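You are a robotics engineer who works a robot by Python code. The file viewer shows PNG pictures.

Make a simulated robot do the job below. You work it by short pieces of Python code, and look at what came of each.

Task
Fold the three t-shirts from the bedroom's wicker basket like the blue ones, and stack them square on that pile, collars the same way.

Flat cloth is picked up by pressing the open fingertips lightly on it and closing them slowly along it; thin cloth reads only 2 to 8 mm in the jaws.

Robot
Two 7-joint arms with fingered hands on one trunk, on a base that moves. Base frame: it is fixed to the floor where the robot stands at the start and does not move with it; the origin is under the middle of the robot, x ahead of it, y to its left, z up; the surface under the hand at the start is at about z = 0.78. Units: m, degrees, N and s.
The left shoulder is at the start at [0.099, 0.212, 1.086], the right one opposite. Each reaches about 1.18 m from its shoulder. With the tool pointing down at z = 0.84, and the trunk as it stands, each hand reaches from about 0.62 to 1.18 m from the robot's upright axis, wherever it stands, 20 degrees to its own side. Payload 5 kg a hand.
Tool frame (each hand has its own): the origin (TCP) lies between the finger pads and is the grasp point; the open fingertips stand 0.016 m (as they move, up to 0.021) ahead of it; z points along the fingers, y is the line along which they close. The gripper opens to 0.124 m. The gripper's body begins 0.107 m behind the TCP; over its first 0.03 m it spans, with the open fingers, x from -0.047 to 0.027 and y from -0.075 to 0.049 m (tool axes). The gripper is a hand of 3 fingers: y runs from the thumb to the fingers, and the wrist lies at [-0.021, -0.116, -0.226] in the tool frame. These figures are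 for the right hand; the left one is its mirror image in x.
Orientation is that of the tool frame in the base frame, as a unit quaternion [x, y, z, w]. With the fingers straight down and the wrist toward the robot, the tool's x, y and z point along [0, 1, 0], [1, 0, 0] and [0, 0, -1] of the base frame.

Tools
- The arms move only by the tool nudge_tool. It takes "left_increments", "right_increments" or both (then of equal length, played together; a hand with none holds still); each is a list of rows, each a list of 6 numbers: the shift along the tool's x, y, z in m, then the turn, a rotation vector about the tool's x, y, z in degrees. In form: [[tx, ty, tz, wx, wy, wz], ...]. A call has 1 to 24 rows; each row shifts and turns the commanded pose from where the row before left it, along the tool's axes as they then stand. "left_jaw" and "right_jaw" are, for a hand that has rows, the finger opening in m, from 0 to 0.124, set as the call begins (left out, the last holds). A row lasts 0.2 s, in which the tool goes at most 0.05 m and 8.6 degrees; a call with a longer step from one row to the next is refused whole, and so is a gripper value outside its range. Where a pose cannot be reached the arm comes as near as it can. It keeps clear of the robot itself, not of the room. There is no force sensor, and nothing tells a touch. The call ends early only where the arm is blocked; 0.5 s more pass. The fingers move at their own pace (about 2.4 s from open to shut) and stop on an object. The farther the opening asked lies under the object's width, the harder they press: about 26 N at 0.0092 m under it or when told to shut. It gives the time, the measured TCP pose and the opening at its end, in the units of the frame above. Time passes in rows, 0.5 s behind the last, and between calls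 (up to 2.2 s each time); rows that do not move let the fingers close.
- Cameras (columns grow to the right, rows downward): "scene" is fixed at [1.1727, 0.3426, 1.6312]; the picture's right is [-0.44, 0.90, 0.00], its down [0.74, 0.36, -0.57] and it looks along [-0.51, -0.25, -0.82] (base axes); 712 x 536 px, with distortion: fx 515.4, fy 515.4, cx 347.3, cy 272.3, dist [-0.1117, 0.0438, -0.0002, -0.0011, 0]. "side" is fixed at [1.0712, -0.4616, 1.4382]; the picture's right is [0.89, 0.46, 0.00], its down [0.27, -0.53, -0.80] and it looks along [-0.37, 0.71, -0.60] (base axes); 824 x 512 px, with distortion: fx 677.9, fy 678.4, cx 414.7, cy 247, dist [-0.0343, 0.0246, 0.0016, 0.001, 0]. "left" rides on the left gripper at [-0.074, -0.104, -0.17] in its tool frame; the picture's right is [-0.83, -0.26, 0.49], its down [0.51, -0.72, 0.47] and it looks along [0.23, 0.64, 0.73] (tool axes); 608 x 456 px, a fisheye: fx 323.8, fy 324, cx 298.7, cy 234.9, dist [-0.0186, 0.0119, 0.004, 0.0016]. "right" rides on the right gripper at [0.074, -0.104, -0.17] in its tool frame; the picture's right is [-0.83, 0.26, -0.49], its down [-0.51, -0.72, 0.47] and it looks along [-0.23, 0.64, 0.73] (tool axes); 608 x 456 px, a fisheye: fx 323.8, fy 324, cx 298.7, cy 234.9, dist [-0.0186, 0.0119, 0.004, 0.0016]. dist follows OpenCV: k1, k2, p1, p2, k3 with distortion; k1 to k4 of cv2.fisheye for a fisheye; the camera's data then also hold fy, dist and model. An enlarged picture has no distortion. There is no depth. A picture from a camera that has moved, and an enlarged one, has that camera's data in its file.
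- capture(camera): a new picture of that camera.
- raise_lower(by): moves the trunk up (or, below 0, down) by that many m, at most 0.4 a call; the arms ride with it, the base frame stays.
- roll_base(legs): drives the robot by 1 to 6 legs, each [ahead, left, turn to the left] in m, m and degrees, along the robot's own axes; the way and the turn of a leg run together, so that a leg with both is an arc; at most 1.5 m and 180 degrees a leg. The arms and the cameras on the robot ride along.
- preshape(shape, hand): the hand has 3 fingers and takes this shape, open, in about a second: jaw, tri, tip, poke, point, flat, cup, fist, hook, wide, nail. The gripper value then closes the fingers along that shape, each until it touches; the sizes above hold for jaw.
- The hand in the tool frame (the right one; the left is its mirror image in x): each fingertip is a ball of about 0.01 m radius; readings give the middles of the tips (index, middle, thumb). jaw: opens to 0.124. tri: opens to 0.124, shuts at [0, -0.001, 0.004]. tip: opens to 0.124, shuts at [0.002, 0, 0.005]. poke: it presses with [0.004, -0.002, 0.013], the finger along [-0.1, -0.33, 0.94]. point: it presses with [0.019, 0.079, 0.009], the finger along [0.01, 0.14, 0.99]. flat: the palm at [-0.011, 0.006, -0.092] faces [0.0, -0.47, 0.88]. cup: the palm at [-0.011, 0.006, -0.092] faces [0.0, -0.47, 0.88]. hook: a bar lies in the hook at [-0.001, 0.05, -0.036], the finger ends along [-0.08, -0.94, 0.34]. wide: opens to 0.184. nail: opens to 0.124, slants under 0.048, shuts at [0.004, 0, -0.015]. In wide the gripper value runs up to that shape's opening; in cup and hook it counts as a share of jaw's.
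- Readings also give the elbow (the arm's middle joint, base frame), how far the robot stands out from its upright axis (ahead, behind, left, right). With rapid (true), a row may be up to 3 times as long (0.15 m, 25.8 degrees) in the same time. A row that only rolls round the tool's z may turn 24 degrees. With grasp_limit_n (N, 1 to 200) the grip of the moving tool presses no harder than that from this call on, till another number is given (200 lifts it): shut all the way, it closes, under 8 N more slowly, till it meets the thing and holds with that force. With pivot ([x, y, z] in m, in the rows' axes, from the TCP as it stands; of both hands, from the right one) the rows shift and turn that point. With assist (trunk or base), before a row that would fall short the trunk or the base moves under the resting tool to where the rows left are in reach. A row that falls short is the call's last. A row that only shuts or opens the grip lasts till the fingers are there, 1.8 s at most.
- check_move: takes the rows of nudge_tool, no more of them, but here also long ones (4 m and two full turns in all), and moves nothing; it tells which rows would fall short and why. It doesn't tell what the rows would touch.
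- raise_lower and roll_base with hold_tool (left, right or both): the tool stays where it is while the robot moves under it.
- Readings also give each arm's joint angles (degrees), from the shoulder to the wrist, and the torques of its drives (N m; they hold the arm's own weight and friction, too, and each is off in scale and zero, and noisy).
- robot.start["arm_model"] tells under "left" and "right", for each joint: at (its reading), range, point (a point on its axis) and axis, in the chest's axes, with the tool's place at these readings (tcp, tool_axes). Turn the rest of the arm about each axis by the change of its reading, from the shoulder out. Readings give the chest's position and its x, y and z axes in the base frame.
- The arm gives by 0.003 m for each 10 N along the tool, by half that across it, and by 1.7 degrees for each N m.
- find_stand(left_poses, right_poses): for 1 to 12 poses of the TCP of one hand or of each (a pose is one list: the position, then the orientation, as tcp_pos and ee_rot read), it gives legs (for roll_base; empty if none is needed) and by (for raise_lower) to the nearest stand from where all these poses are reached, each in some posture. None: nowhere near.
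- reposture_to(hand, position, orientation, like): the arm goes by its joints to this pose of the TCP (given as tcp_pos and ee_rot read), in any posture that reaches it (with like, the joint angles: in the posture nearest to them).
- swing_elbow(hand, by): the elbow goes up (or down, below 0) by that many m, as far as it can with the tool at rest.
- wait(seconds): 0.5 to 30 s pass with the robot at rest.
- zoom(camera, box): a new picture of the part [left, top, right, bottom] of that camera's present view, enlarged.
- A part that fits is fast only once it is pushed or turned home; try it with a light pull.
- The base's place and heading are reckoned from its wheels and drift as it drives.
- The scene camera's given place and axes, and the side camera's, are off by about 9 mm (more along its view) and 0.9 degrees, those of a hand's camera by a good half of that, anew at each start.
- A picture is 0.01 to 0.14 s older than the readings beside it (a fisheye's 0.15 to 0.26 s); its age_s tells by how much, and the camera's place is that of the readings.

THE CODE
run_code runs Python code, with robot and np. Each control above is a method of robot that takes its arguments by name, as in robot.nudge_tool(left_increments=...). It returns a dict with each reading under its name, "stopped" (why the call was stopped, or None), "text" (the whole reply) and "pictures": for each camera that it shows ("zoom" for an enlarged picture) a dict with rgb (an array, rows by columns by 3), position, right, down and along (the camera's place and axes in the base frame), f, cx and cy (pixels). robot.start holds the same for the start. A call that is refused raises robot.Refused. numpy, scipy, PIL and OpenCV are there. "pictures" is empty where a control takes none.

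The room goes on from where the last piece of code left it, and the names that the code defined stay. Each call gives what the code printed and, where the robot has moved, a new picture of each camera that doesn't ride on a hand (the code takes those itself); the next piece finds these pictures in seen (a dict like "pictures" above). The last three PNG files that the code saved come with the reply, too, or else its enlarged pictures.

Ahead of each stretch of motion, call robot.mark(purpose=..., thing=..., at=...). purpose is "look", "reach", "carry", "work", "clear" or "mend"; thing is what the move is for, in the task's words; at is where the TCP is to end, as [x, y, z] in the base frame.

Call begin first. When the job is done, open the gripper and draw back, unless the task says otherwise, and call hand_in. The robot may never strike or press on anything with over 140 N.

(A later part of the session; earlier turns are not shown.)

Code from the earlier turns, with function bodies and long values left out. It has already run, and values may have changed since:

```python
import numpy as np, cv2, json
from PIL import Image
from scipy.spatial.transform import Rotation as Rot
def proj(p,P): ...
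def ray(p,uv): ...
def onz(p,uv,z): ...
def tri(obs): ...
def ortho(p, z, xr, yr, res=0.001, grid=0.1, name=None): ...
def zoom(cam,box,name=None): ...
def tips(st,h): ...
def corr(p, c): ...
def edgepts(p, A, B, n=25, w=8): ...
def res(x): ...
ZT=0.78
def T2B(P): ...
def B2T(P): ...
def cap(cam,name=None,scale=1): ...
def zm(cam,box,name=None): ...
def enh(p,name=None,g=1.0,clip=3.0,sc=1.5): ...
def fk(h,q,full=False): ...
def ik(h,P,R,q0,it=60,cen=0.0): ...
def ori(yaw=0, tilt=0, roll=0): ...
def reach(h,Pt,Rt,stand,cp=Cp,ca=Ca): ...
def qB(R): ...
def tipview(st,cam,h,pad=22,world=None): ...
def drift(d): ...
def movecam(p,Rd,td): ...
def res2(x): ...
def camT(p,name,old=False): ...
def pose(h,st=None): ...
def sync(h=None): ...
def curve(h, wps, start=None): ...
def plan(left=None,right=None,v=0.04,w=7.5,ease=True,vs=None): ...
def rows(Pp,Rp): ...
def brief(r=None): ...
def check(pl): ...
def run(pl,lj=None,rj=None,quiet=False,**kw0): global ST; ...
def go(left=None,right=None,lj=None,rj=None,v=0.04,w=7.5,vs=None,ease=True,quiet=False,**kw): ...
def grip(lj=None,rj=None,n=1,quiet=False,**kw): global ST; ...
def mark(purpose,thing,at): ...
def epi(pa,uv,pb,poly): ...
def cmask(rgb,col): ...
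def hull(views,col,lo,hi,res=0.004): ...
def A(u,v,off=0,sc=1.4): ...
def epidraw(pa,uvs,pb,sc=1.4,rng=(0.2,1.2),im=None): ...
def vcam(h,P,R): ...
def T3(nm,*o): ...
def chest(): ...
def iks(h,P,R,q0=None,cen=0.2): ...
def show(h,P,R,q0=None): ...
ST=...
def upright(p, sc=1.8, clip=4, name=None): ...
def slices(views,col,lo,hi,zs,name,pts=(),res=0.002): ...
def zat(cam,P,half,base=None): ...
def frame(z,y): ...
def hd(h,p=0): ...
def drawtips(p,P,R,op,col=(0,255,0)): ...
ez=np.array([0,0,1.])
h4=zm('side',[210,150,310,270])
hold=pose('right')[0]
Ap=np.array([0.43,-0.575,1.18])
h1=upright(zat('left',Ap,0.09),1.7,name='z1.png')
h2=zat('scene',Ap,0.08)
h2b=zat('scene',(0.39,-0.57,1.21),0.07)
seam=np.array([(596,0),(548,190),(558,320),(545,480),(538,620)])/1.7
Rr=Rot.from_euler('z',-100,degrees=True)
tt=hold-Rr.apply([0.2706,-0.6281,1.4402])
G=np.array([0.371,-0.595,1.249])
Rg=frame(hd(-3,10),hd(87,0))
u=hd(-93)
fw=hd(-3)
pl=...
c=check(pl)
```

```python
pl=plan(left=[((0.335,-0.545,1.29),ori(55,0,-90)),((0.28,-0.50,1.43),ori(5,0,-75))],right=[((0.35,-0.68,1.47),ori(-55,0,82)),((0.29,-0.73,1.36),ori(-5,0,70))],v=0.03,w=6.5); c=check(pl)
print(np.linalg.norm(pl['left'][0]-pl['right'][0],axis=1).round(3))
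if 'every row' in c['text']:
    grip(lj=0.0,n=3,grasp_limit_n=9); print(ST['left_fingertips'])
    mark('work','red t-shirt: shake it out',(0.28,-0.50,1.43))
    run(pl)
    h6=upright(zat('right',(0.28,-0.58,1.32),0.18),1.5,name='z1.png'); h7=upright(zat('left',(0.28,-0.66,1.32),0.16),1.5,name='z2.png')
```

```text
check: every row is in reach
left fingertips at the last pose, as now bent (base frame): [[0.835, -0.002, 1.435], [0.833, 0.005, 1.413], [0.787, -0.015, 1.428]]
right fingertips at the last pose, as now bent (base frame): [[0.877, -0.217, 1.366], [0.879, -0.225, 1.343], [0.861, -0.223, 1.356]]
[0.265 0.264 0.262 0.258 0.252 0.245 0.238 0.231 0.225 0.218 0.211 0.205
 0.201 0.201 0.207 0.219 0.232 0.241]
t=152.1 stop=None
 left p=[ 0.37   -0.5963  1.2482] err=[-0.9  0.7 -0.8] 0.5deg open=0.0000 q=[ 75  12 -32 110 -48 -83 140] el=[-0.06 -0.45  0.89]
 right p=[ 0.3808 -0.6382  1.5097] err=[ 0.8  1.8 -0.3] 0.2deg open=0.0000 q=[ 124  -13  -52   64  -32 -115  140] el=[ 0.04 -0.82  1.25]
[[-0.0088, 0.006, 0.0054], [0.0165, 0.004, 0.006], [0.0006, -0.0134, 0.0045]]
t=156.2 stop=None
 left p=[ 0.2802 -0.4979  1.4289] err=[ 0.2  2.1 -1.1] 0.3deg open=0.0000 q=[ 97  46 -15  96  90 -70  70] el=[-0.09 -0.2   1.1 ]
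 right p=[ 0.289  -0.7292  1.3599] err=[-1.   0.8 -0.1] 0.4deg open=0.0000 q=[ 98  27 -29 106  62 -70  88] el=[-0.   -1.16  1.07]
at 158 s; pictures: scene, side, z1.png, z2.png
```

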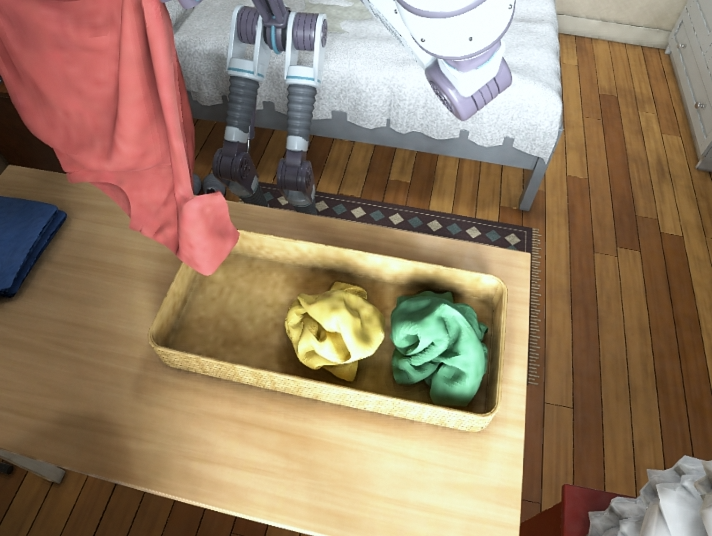

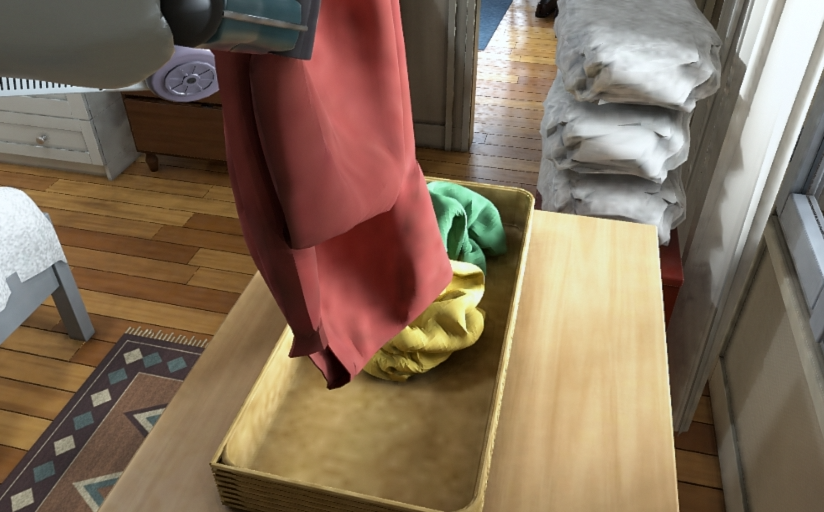

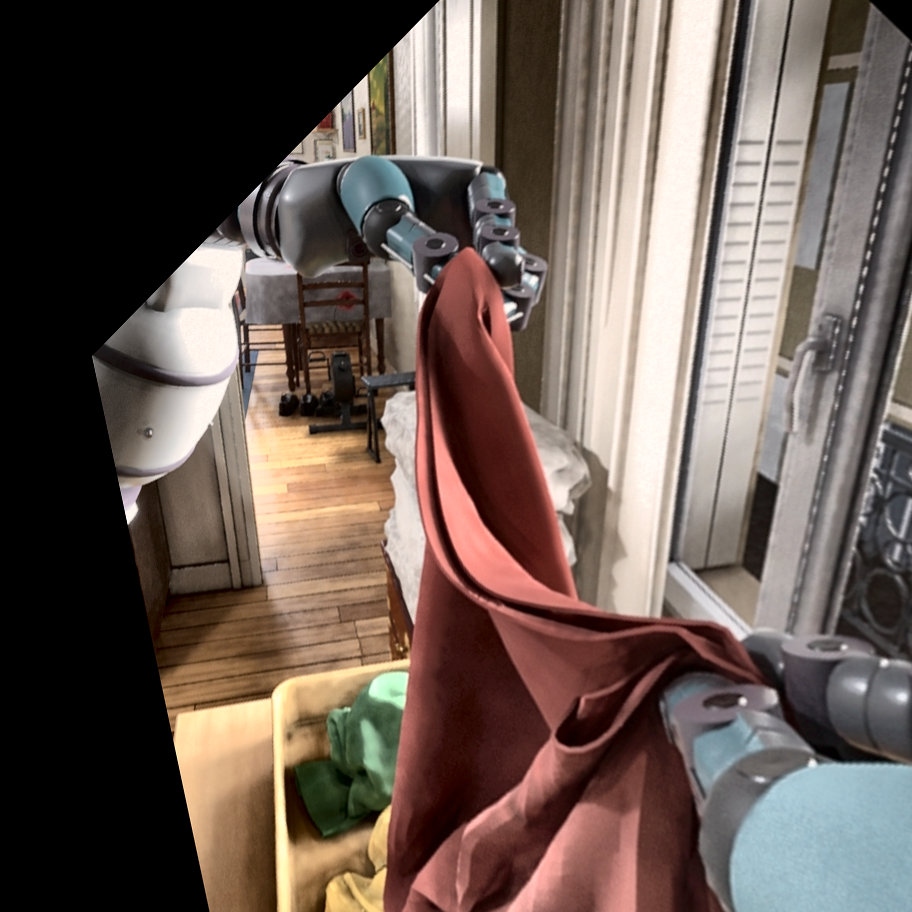

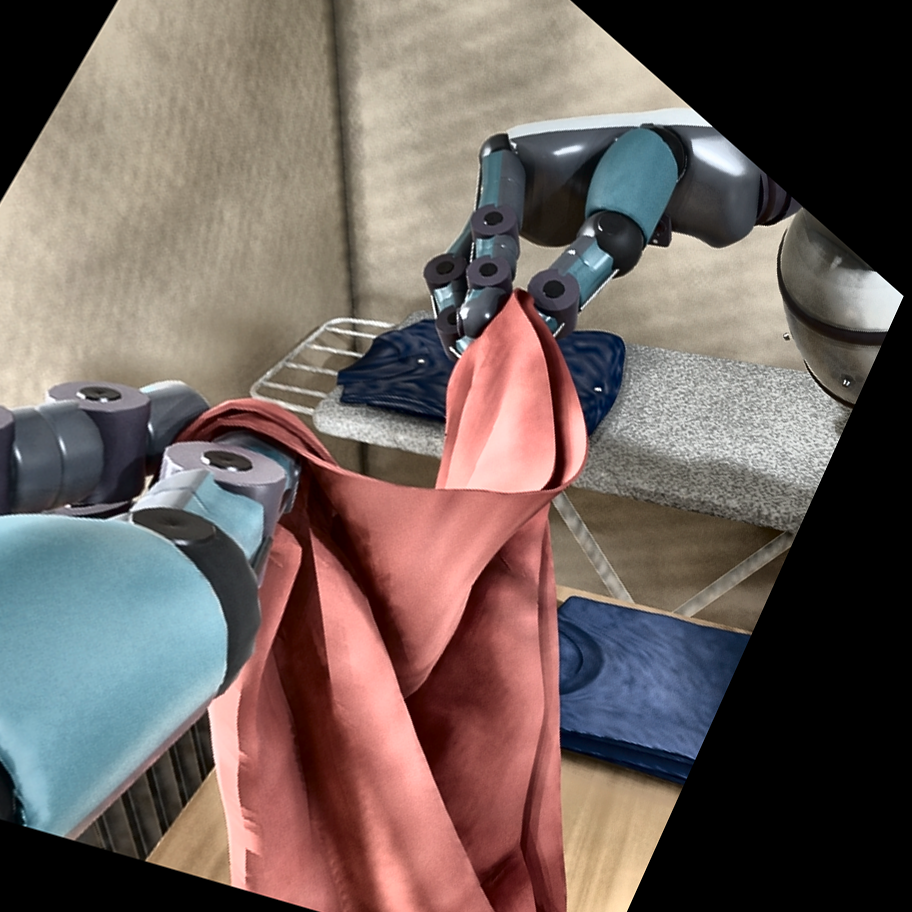

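```python
pl=plan(left=[((0.28,-0.52,1.43),ori(0,0,-65)),((0.28,-0.545,1.43),ori(0,0,-55))],right=[((0.285,-0.69,1.26),ori(0,0,80)),((0.28,-0.61,1.185),ori(0,0,90))],v=0.03,w=6.5); c=check(pl)
print(np.linalg.norm(pl['left'][0]-pl['right'][0],axis=1).round(3))
if 'every row' in c['text']:
    mark('mend','red t-shirt: drop the sleeve out of the pinch',(0.28,-0.61,1.185))
    run(pl)
    grip(rj=0.035,n=3)
    h6=upright(zat('right',(0.28,-0.58,1.19),0.10),1.5,name='z1.png'); h7=upright(zat('left',(0.28,-0.58,1.2),0.14),1.5,name='z2.png')
```

```text
check: every row is in reach
left fingertips at the last pose, as now bent (base frame): [[0.829, -0.055, 1.433], [0.821, -0.041, 1.413], [0.81, -0.054, 1.426]]
right fingertips at the last pose, as now bent (base frame): [[0.838, -0.105, 1.193], [0.84, -0.105, 1.169], [0.821, -0.109, 1.182]]
[0.241 0.24  0.239 0.239 0.24  0.242 0.244 0.247 0.251 0.253]
t=161.2 stop=None
 left p=[ 0.2803 -0.5436  1.4282] err=[ 0.3  1.4 -1.8] 0.4deg open=0.0000 q=[111  42 -26  90  87 -85  62] el=[-0.05 -0.23  1.17]
 right p=[ 0.2792 -0.6088  1.1841] err=[-0.8  1.2 -0.9] 0.3deg open=0.0000 q=[ 73  16 -30 108  52 -44  85] el=[-0.08 -1.07  0.88]
t=162.7 stop=None
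 left p=[ 0.2801 -0.5435  1.4284] err=[ 0.1  1.5 -1.6] 0.4deg open=0.0000 q=[111  42 -26  90  87 -85  62] el=[-0.05 -0.23  1.17]
 right p=[ 0.2791 -0.6092  1.1845] err=[-0.9  0.8 -0.5] 0.3deg open=0.0336 q=[ 73  16 -30 108  52 -44  85] el=[-0.08 -1.07  0.88]
at 165 s; pictures: scene, side, z1.png, z2.png
```

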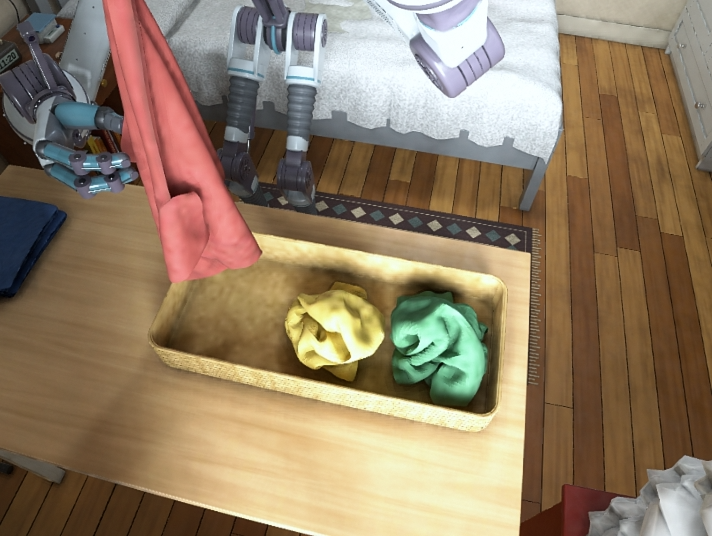

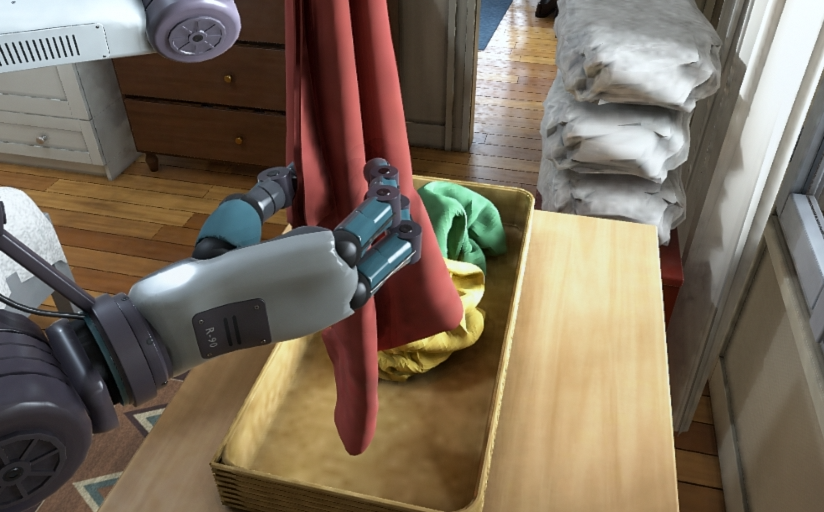

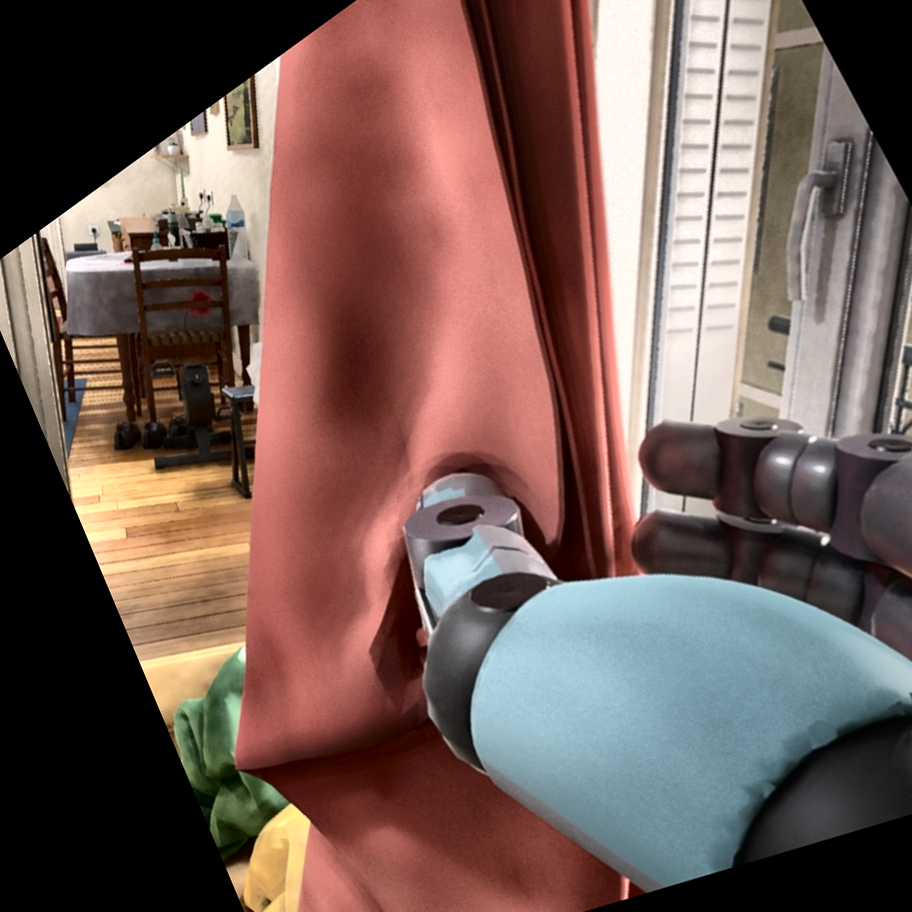

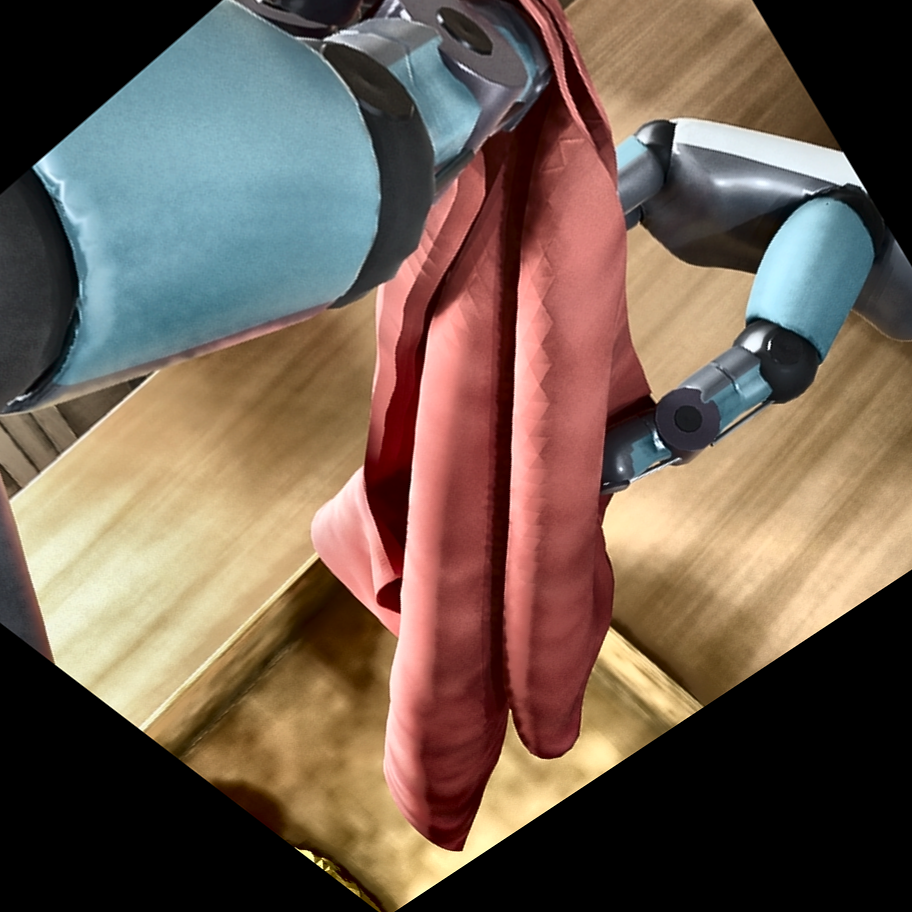

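```python
hold=pose('left')[0]
h8=zat('scene',(0.27,-0.60,1.17),0.05); enh(h8,'z1.png')
h9=zat('side',(0.27,-0.60,1.17),0.055); enh(h9,'z2.png')
h7=upright(zat('left',(0.27,-0.60,1.17),0.05),1.5,name='z3.png')
```

```text
at 166 s; pictures: z1.png, z2.png, z3.png
```

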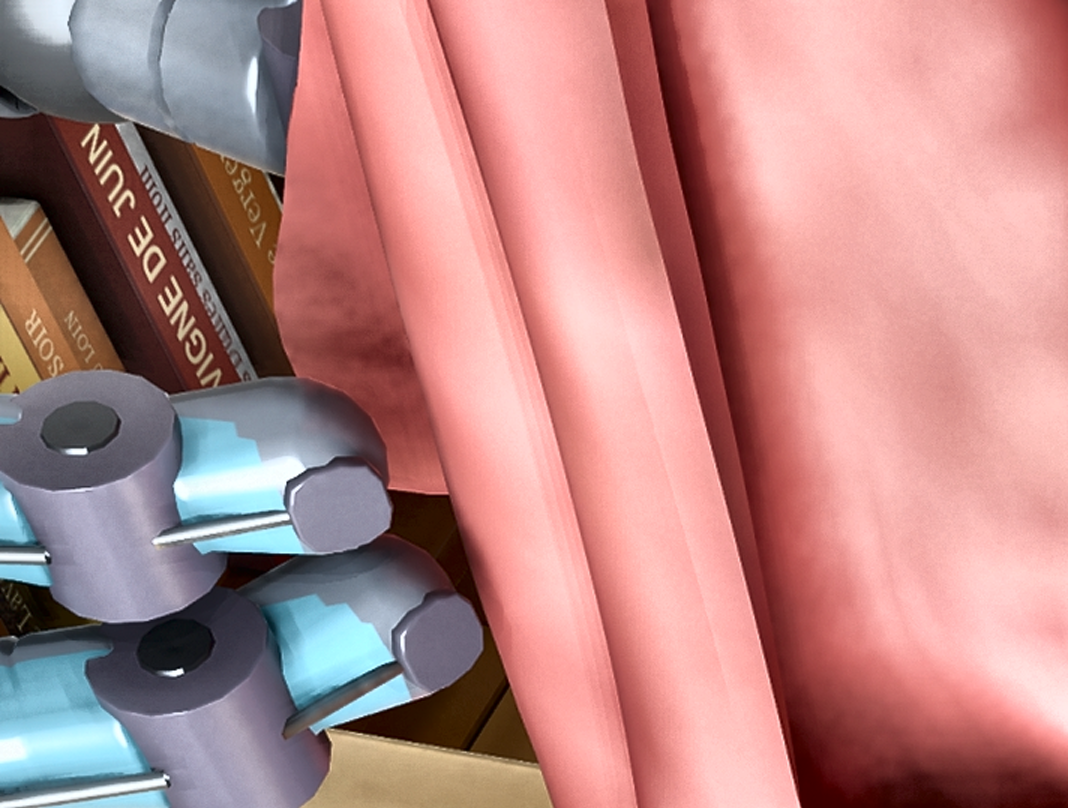

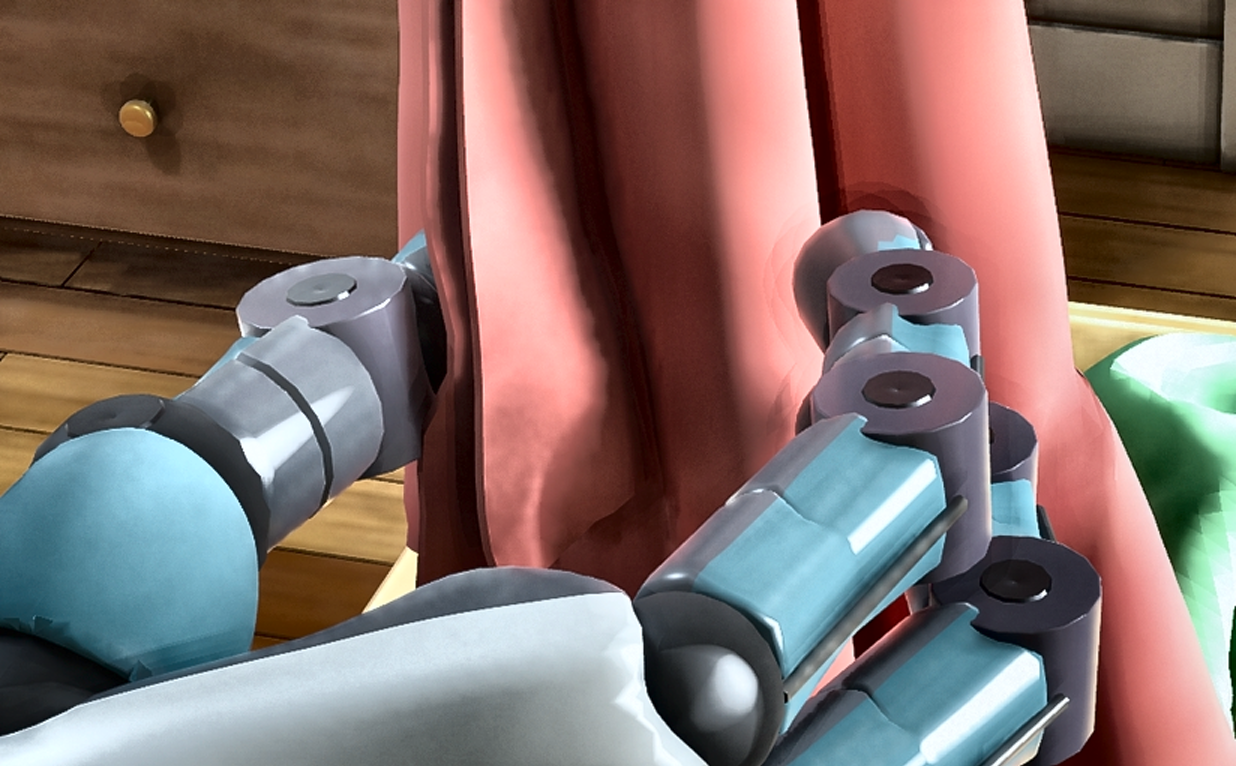

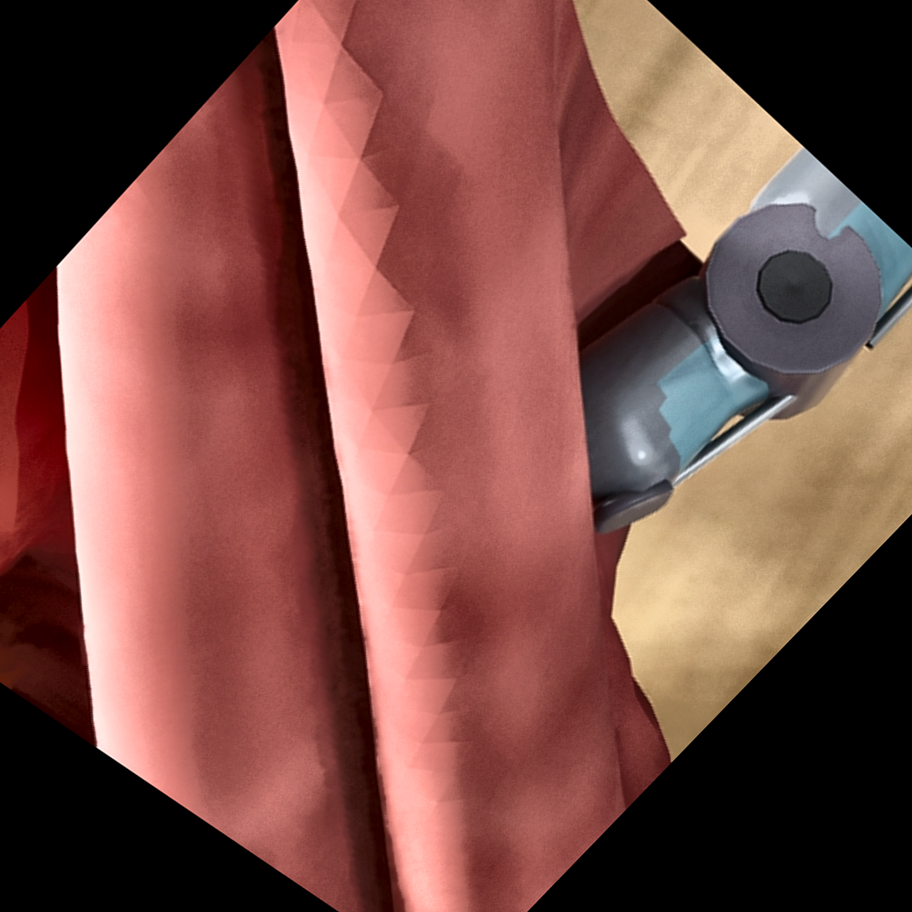

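```python
T3('B',(h7,(685,237)),(h9,(495/1.5,572/1.5)))
print(epi(h7,(685,237),h8,np.array([(275,280),(290,370),(330,480),(390,490),(450,495)])/1.5))
print(epi(h9,(483/1.5,450/1.5),h8,np.array([(303,0),(275,280),(290,370),(330,480)])/1.5))
print(epi(h9,(475/1.5,300/1.5),h8,np.array([(303,0),(275,280),(290,370),(330,480)])/1.5))
print('fold',epi(h8,(450/1.5,490/1.5),h9,np.array([(730,0),(750,200),(765,480)])/1.5))
print(tips(ST,'right').shape, B2T(tips(ST,'right')).round(3))
```

```text
B [ 0.261 -0.64   1.164] [0.0039, 0.0039] d=0.283
(array([ 0.25815133, -0.64364862,  1.15957851]), [0.0, 0.0])
(array([ 0.26300325, -0.63424919,  1.18037135]), [0.0, 0.0])
(array([ 0.26085709, -0.62636245,  1.19870583]), [0.0, 0.0])
fold (array([ 0.29064455, -0.60016358,  1.17659747]), [0.0, 0.0])
(3, 3) [[ 0.306 -0.604  1.193]
 [ 0.307 -0.606  1.169]
 [ 0.25  -0.605  1.185]]
at 166 s; pictures: none, as the robot has not moved
```

```python
mark('reach','right hem corner of the red t-shirt',(0.268,-0.621,1.178))
go(right=[((0.268,-0.621,1.178),None)],rj=0.02,v=0.012,quiet=True)
grip(rj=0.0,n=3,grasp_limit_n=9); print(ST['right_fingertips'])
Yc=-0.825; hw=0.132
pl=plan(right=[((0.25,-0.75,1.27),ori(0,0,70)),((0.22,-0.84,1.36),ori(0,0,45))],left=[((0.26,-0.555,1.41),ori(0,0,-50)),((0.22,-0.575,1.36),ori(0,0,-45))],v=0.03,w=6.5); c=check(pl)
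print(np.linalg.norm(pl['left'][0]-pl['right'][0],axis=1).round(3))
if 'every row' in c['text']:
    mark('work','red t-shirt: spread it by the hem',(0.22,-0.84,1.36))
    run(pl)
    h6=upright(zat('right',(0.22,-0.68,1.28),0.2),1.5,name='z1.png'); h7=upright(zat('left',(0.22,-0.74,1.28),0.2),1.5,name='z2.png')
```

```text
t=168.6 stop=None
 left p=[ 0.2801 -0.5435  1.4284] err=[ 0.1  1.5 -1.6] 0.4deg open=0.0000 q=[111  42 -26  90  87 -85  62] el=[-0.05 -0.23  1.17]
 right p=[ 0.2674 -0.6202  1.1785] err=[-0.6  0.8  0.5] 0.3deg open=0.0143 q=[ 71  17 -30 110  52 -44  85] el=[-0.09 -1.08  0.87]
[[0.0083, 0.0119, 0.0036], [-0.0157, 0.015, 0.0034], [0.0011, -0.0091, 0.001]]
check: every row is in reach
left fingertips at the last pose, as now bent (base frame): [[0.778, -0.099, 1.361], [0.769, -0.082, 1.344], [0.758, -0.096, 1.356]]
right fingertips at the last pose, as now bent (base frame): [[0.841, -0.338, 1.364], [0.847, -0.354, 1.347], [0.822, -0.349, 1.361]]
[0.263 0.26  0.255 0.249 0.244 0.241 0.24  0.241 0.243 0.247 0.253 0.26
 0.265]
t=171.8 stop=None
 left p=[ 0.2216 -0.574   1.3576] err=[ 1.6  1.  -2.4] 0.4deg open=0.0000 q=[107  47 -29 105  85 -87  66] el=[-0.08 -0.2   1.15]
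 right p=[ 0.2196 -0.8398  1.3598] err=[-0.4  0.2 -0.2] 0.4deg open=0.0100 q=[108  38 -30 106  77 -90  73] el=[-0.04 -1.24  1.15]
at 174 s; pictures: scene, side, z1.png, z2.png
```

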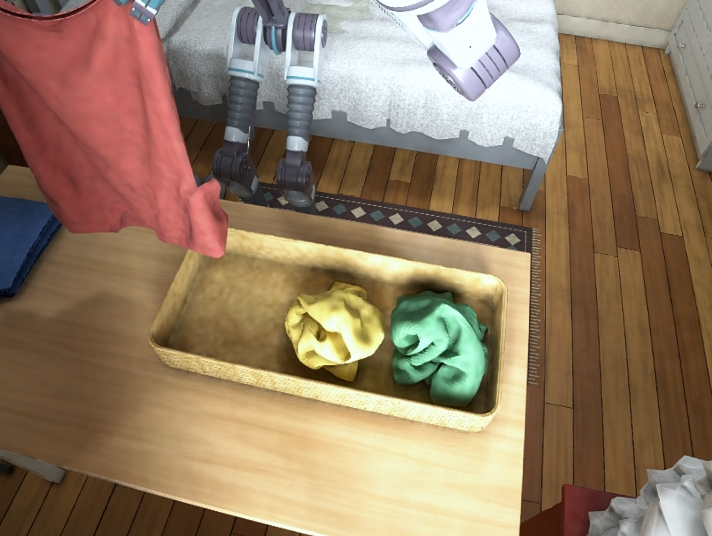

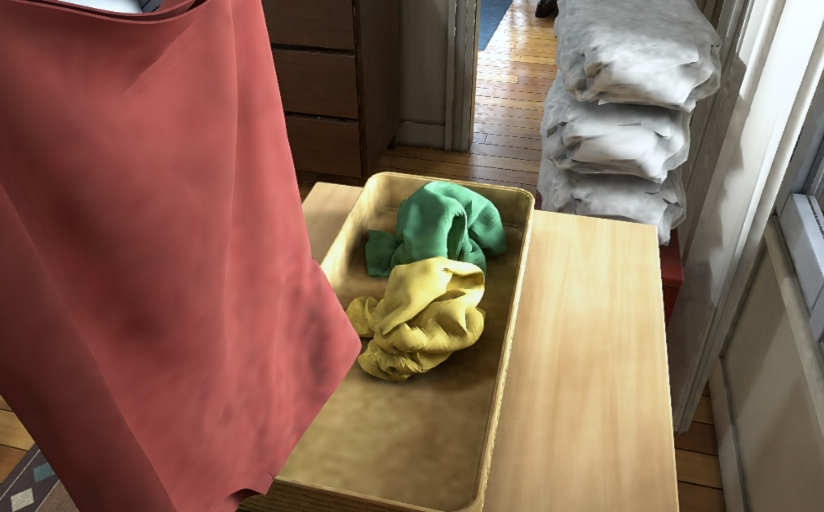

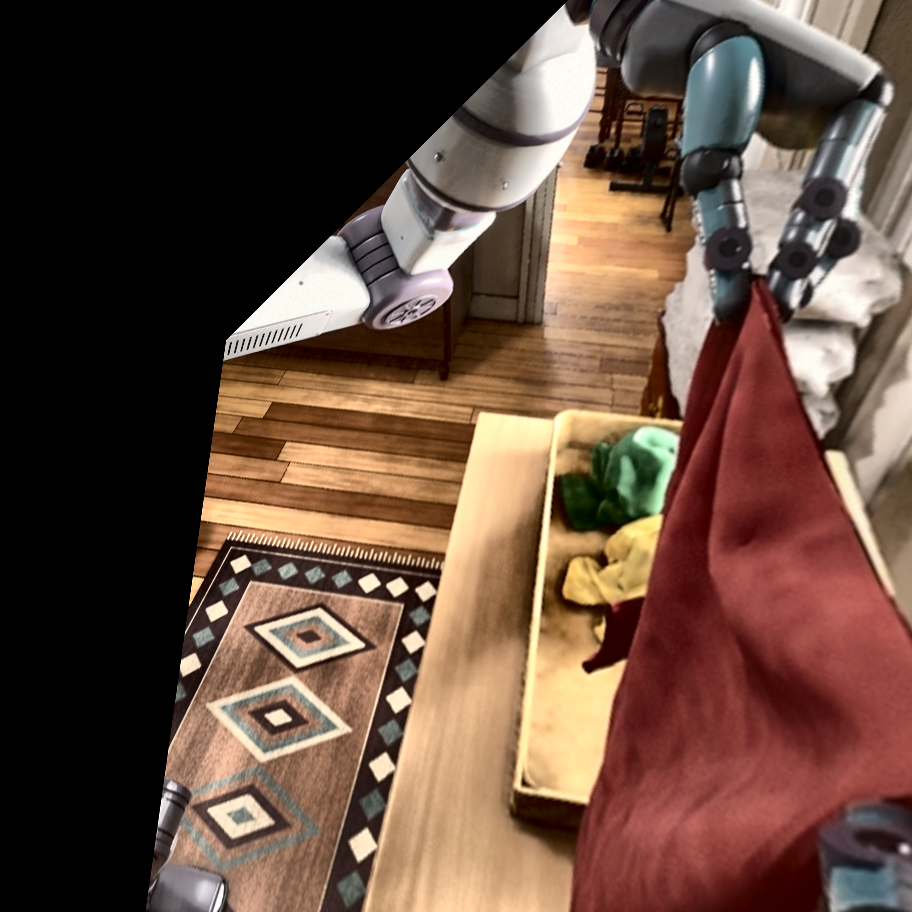

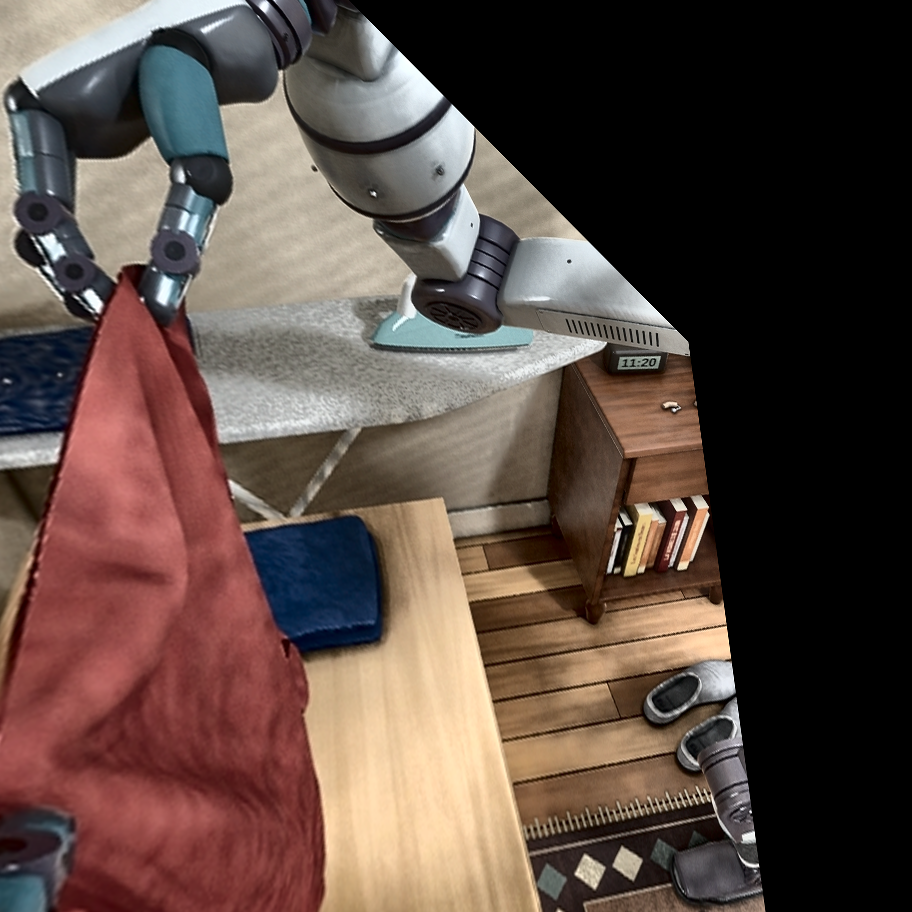

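```python
def vortho(p,x,yr,zr,res=0.001,name=None,grid=0.05):
    ys=np.arange(yr[1],yr[0],-res); zs=np.arange(zr[1],zr[0],-res); Zg,Yg=np.meshgrid(zs,ys,indexing='ij')
    uv=proj(p,np.stack([np.full(Zg.size,x),Yg.ravel(),Zg.ravel()],1)).reshape(*Zg.shape,2).astype(np.float32)
    im=cv2.remap(p['rgb'],uv[...,0],uv[...,1],cv2.INTER_CUBIC)
    for z in np.arange(np.ceil(zr[0]/grid)*grid,zr[1],grid): r_=int((zr[1]-z)/res); cv2.line(im,(0,r_),(im.shape[1],r_),(90,160,160),1); cv2.putText(im,'%.2f'%z,(0,r_-2),0,.4,(0,255,255))
    for y in np.arange(np.ceil(yr[0]/grid)*grid,yr[1],grid): c_=int((yr[1]-y)/res); cv2.line(im,(c_,0),(c_,im.shape[0]),(90,160,160),1); cv2.putText(im,'%.2f'%y,(c_+1,12),0,.4,(0,255,255))
    if name: Image.fromarray(im).save(name)
    return im
h1=zm('scene',[0,0,260,280]); enh(h1,'z1.png',sc=1.7)
vortho(h1,0.22,(-1.0,-0.42),(0.8,1.42),0.0007,'z2.png')
h2=zm('side',[0,0,400,300]); enh(h2,'z3.png',sc=1.3)
print(ST['right_fingertips'],ST['left_fingertips'])
```

```text
[[0.0079, 0.0112, 0.0031], [-0.0163, 0.0117, 0.0028], [0.0006, -0.0082, 0.0006]] [[-0.0088, 0.006, 0.0054], [0.0155, 0.0015, 0.0045], [-0.0001, -0.0111, 0.0046]]
at 177 s; pictures: z1.png, z2.png, z3.png
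```

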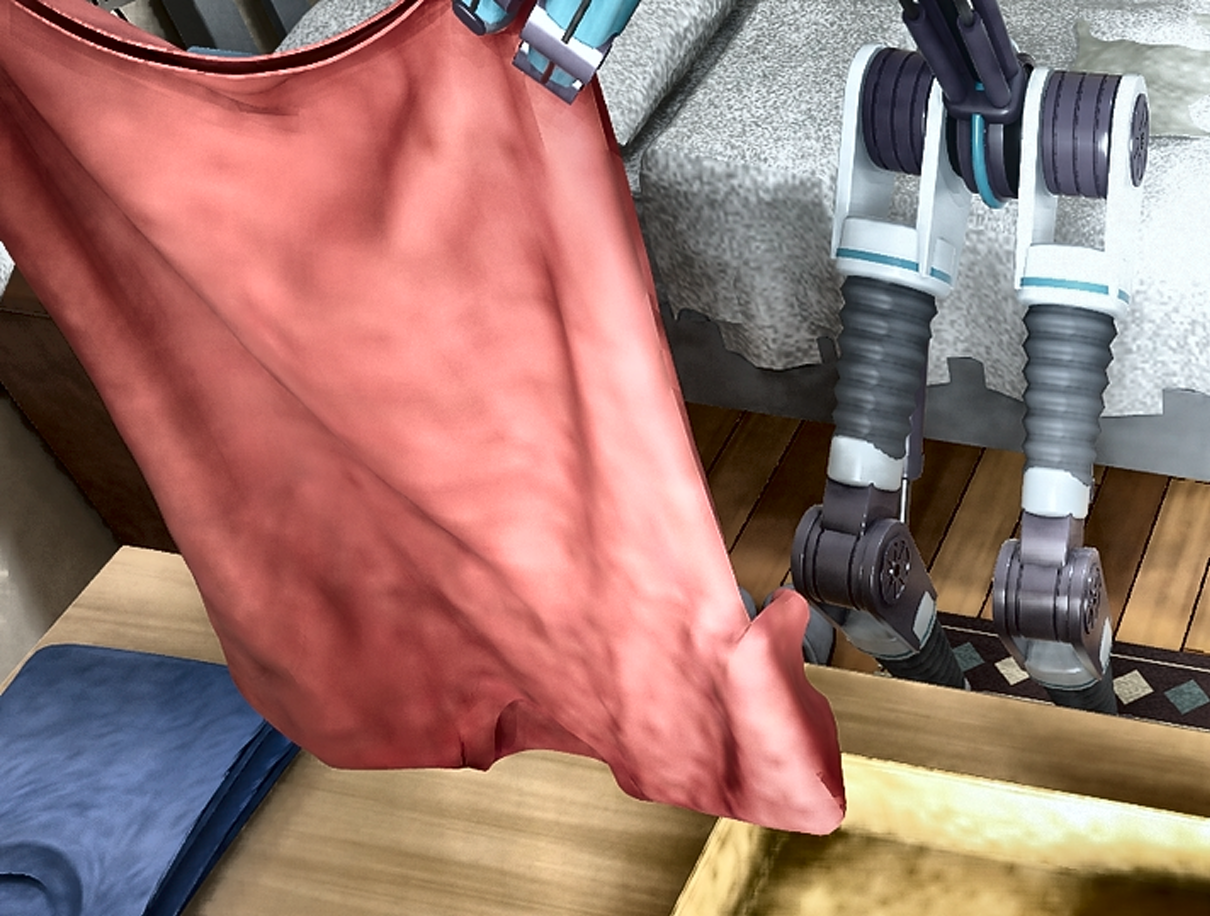

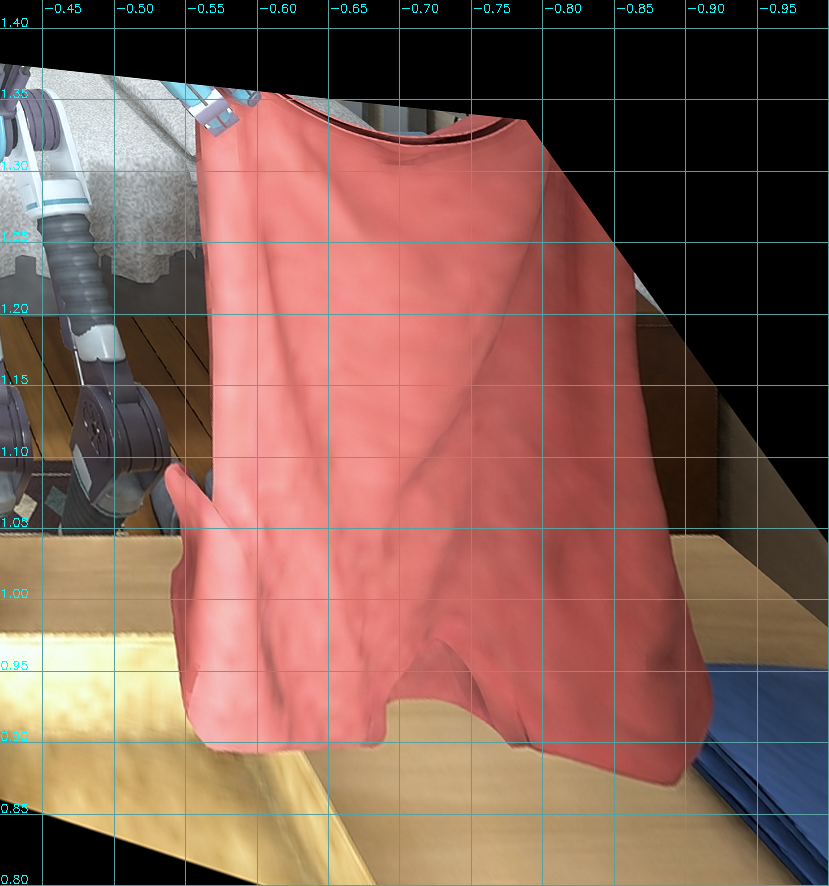

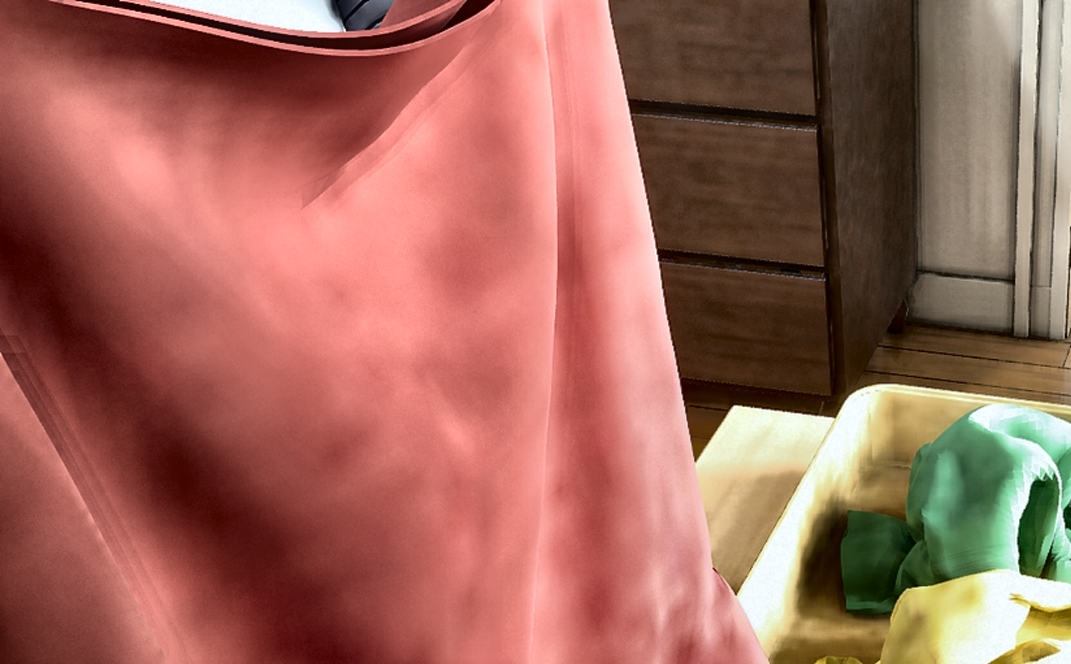

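```python
def handpts(h,P,R,op=0.0):
    o=op/2; s=1 if h=='right' else -1
    L_=[(0.009,o+.01,.005,.0105),(-.016,o+.01,.005,.0105),(0,-o-.01,.004,.0105),(0.009,o*.9+.022,-.018,.014),(-.02,o*.9+.028,-.014,.014),(0.009,o*.7+.036,-.045,.015),(-.022,o*.7+.045,-.04,.015),
        (0,o*.3+.035,-.10,.02),(-.02,o*.3+.035,-.10,.02),(0,-o*.9-.018,-.022,.014),(0,-o*.6-.035,-.06,.016),(0,-o*.3-.045,-.09,.02),(-.01,-.04,-.135,.038),(-.01,0.01,-.125,.036),(-.015,-.08,-.18,.042),(-.021,-.116,-.226,.06),(-.021,-.16,-.195,.05),(.074,-.104,-.17,.025)]
    A_=np.array(L_); A_[:,0]*=s
    return np.array(P)+R.apply(A_[:,:3]),A_[:,3]
def boxd(Pn,lo,hi):
    d=np.maximum(np.maximum(np.array(lo)-Pn,Pn-np.array(hi)),0); return np.linalg.norm(d,axis=1)
WALLS=[((0.127,-0.652,0),(0.402,-0.64,0.858)),((0.127,-0.652,0),(0.14,-0.07,0.858)),((0.39,-0.652,0),(0.402,-0.07,0.858)),((0.127,-0.082,0),(0.402,-0.07,0.858))]
PILE=[(0.118,-1.195,0),(0.365,-0.99,0.817)]
def clear(pl,op=0.0):
    for h,(Pp,Rp) in pl.items():
        q=ST[h+'_joint angles']; b=[];t=[];pi=[];el=[];er=[]
        for i in range(len(Pp)):
            X,r_=handpts(h,Pp[i],Rp[i],op); b.append(min((boxd(X,*w)-r_).min() for w in WALLS)); t.append((boxd(X,(0,-1.238,0),(0.611,0,ZT))-r_).min()); pi.append((boxd(X,*PILE)-r_).min())
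            q,e,pts=iks(h,Pp[i],Rp[i],q,cen=0); er.append(e); arm=np.linspace(pts[3],pts[5],6)
            el.append(min((boxd(arm,(0,-1.238,0),(0.611,0,ZT))-0.07).min(),min((boxd(arm,*w)-0.07).min() for w in WALLS)))
        print(h,'clear: basket %.3f@%d table %.3f pile %.3f arm %.3f ikerr %.3f'%(min(b),np.argmin(b),min(t),min(pi),min(el),max(er)),'end q',q.round().astype(int))
    if len(pl)==2:
        d=[]
        for i in range(len(Pp)):
            a,ra=handpts('left',pl['left'][0][i],pl['left'][1][i],op); b,rb=handpts('right',pl['right'][0][i],pl['right'][1][i],op)
            d.append((np.linalg.norm(a[:,None]-b[None],axis=2)-ra[:,None]-rb[None]).min())
        print('hand-hand %.3f@%d'%(min(d),np.argmin(d)))
def both(wps,Yc,hw):
    # wps: (x,z,roll,yaw,tilt[,hw]) mirrored about Yc
    Lw=[];Rw=[]
    for w_ in wps:
        x,z,ro,ya,ti=w_[:5]; k=w_[5] if len(w_)>5 else hw
        Lw.append(((x,Yc+k,z),ori(-ya,ti,-ro))); Rw.append(((x,Yc-k,z),ori(ya,ti,ro)))
    return dict(left=Lw,right=Rw)
Yc=-0.82
W1=both([(0.08,1.37,45,10,0),(-0.055,1.31,50,25,0),(-0.065,1.17,50,25,0)],Yc,0.14)
pl=plan(**W1,v=0.03); check(pl); clear(pl)
W2=both([(0.08,1.37,45,10,0),(-0.055,1.31,50,25,0),(-0.065,1.17,50,25,0),(0.15,1.03,35,10,0),(0.35,0.89,22,0,0),(0.46,0.803,15,0,0)],Yc,0.14)
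pl=plan(**W2,v=0.045); check(pl); clear(pl)
```

```text
check: left hand would fall short: row 18 (row 18: joint 4 at its end (1 is at the shoulder); short by 0.008 m and 0.0 degrees; the last pose is in reach with the trunk moved by -0.05 m; with assist the robot looks for a place from which the rows are in reach)
left fingertips at the last pose, as now bent (base frame): [[0.52, -0.27, 1.173], [0.52, -0.253, 1.154], [0.504, -0.26, 1.166]]
right fingertips at the last pose, as now bent (base frame): [[0.586, -0.519, 1.176], [0.596, -0.531, 1.157], [0.575, -0.536, 1.172]]
left clear: basket 0.330@18 table 0.368 pile 0.480 arm 0.227 ikerr 0.002 end q [ 70  53 -11 144  97 -73  67]
right clear: basket 0.454@18 table 0.368 pile 0.363 arm 0.259 ikerr 0.000 end q [ 52  49  19 137 110 -90  51]
hand-hand 0.224@0
check: left hand would fall short: row 11 (row 11: joint 4 at its end (1 is at the shoulder); short by 0.039 m and 3.0 degrees; another posture of the arm reaches the last pose; with assist the robot looks for a place from which the rows are in reach)
left fingertips at the last pose, as now bent (base frame): [[1.035, -0.146, 0.799], [1.025, -0.123, 0.793], [1.016, -0.141, 0.797]]
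right fingertips at the last pose, as now bent (base frame): [[1.101, -0.399, 0.802], [1.106, -0.422, 0.796], [1.084, -0.411, 0.803]]
left clear: basket 0.004@27 table 0.004 pile 0.294 arm 0.052 ikerr 0.006 end q [ 85  22 -49  72  40 -63  40]
right clear: basket 0.283@30 table 0.004 pile 0.040 arm 0.093 ikerr 0.000 end q [ 78  26 -32  71  42 -66  23]
hand-hand 0.175@30
at 177 s; pictures: scene, side
```

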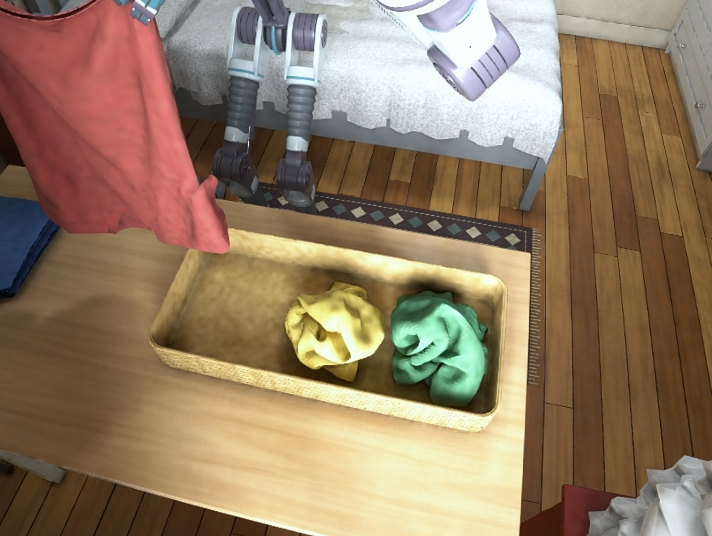

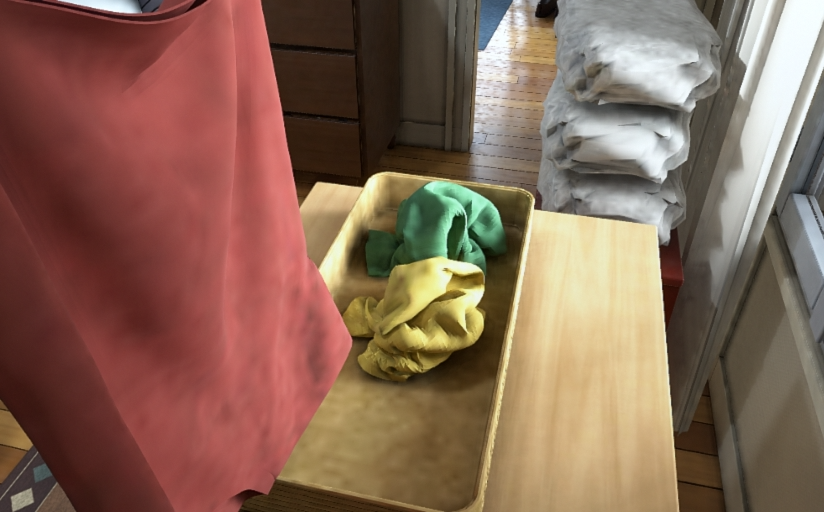

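```python
Yc=-0.823
W2=both([(0.08,1.37,45,12,0),(-0.045,1.31,48,33,0),(-0.05,1.18,48,36,0),(0.15,1.04,28,15,0),(0.37,0.895,12,0,0),(0.47,0.803,10,0,0)],Yc,0.14)
pl=plan(**W2,vs=[0.032,0.028,0.03,0.035,0.035,0.025]); c=check(pl); clear(pl); print(len(pl['left'][0]))
if 'every row' in c['text']:
    mark('carry','red t-shirt: lay it flat on the table',(0.47,Yc-0.14,0.803))
    run(pl)
```

```text
check: every row is in reach
left fingertips at the last pose, as now bent (base frame): [[1.045, -0.146, 0.798], [1.036, -0.123, 0.795], [1.026, -0.141, 0.797]]
right fingertips at the last pose, as now bent (base frame): [[1.111, -0.4, 0.802], [1.117, -0.423, 0.798], [1.094, -0.412, 0.803]]
left clear: basket 0.008@32 table 0.005 pile 0.287 arm 0.062 ikerr 0.000 end q [ 88  21 -52  69  38 -64  40]
right clear: basket 0.271@37 table 0.005 pile 0.051 arm 0.102 ikerr 0.000 end q [ 81  26 -35  70  39 -66  24]
hand-hand 0.143@37
38
t=185.6 stop=None
 left p=[ 0.4683 -0.6846  0.8038] err=[-1.7 -1.6  0.8] 0.4deg open=0.0000 q=[ 87  21 -51  69  38 -64  40] el=[-0.02 -0.39  0.97]
 right p=[ 0.468  -0.9631  0.803 ] err=[-2.  -0.1  0. ] 0.2deg open=0.0100 q=[ 80  25 -34  70  38 -66  24] el=[-0.07 -1.15  0.94]
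at 186 s; pictures: scene, side
```

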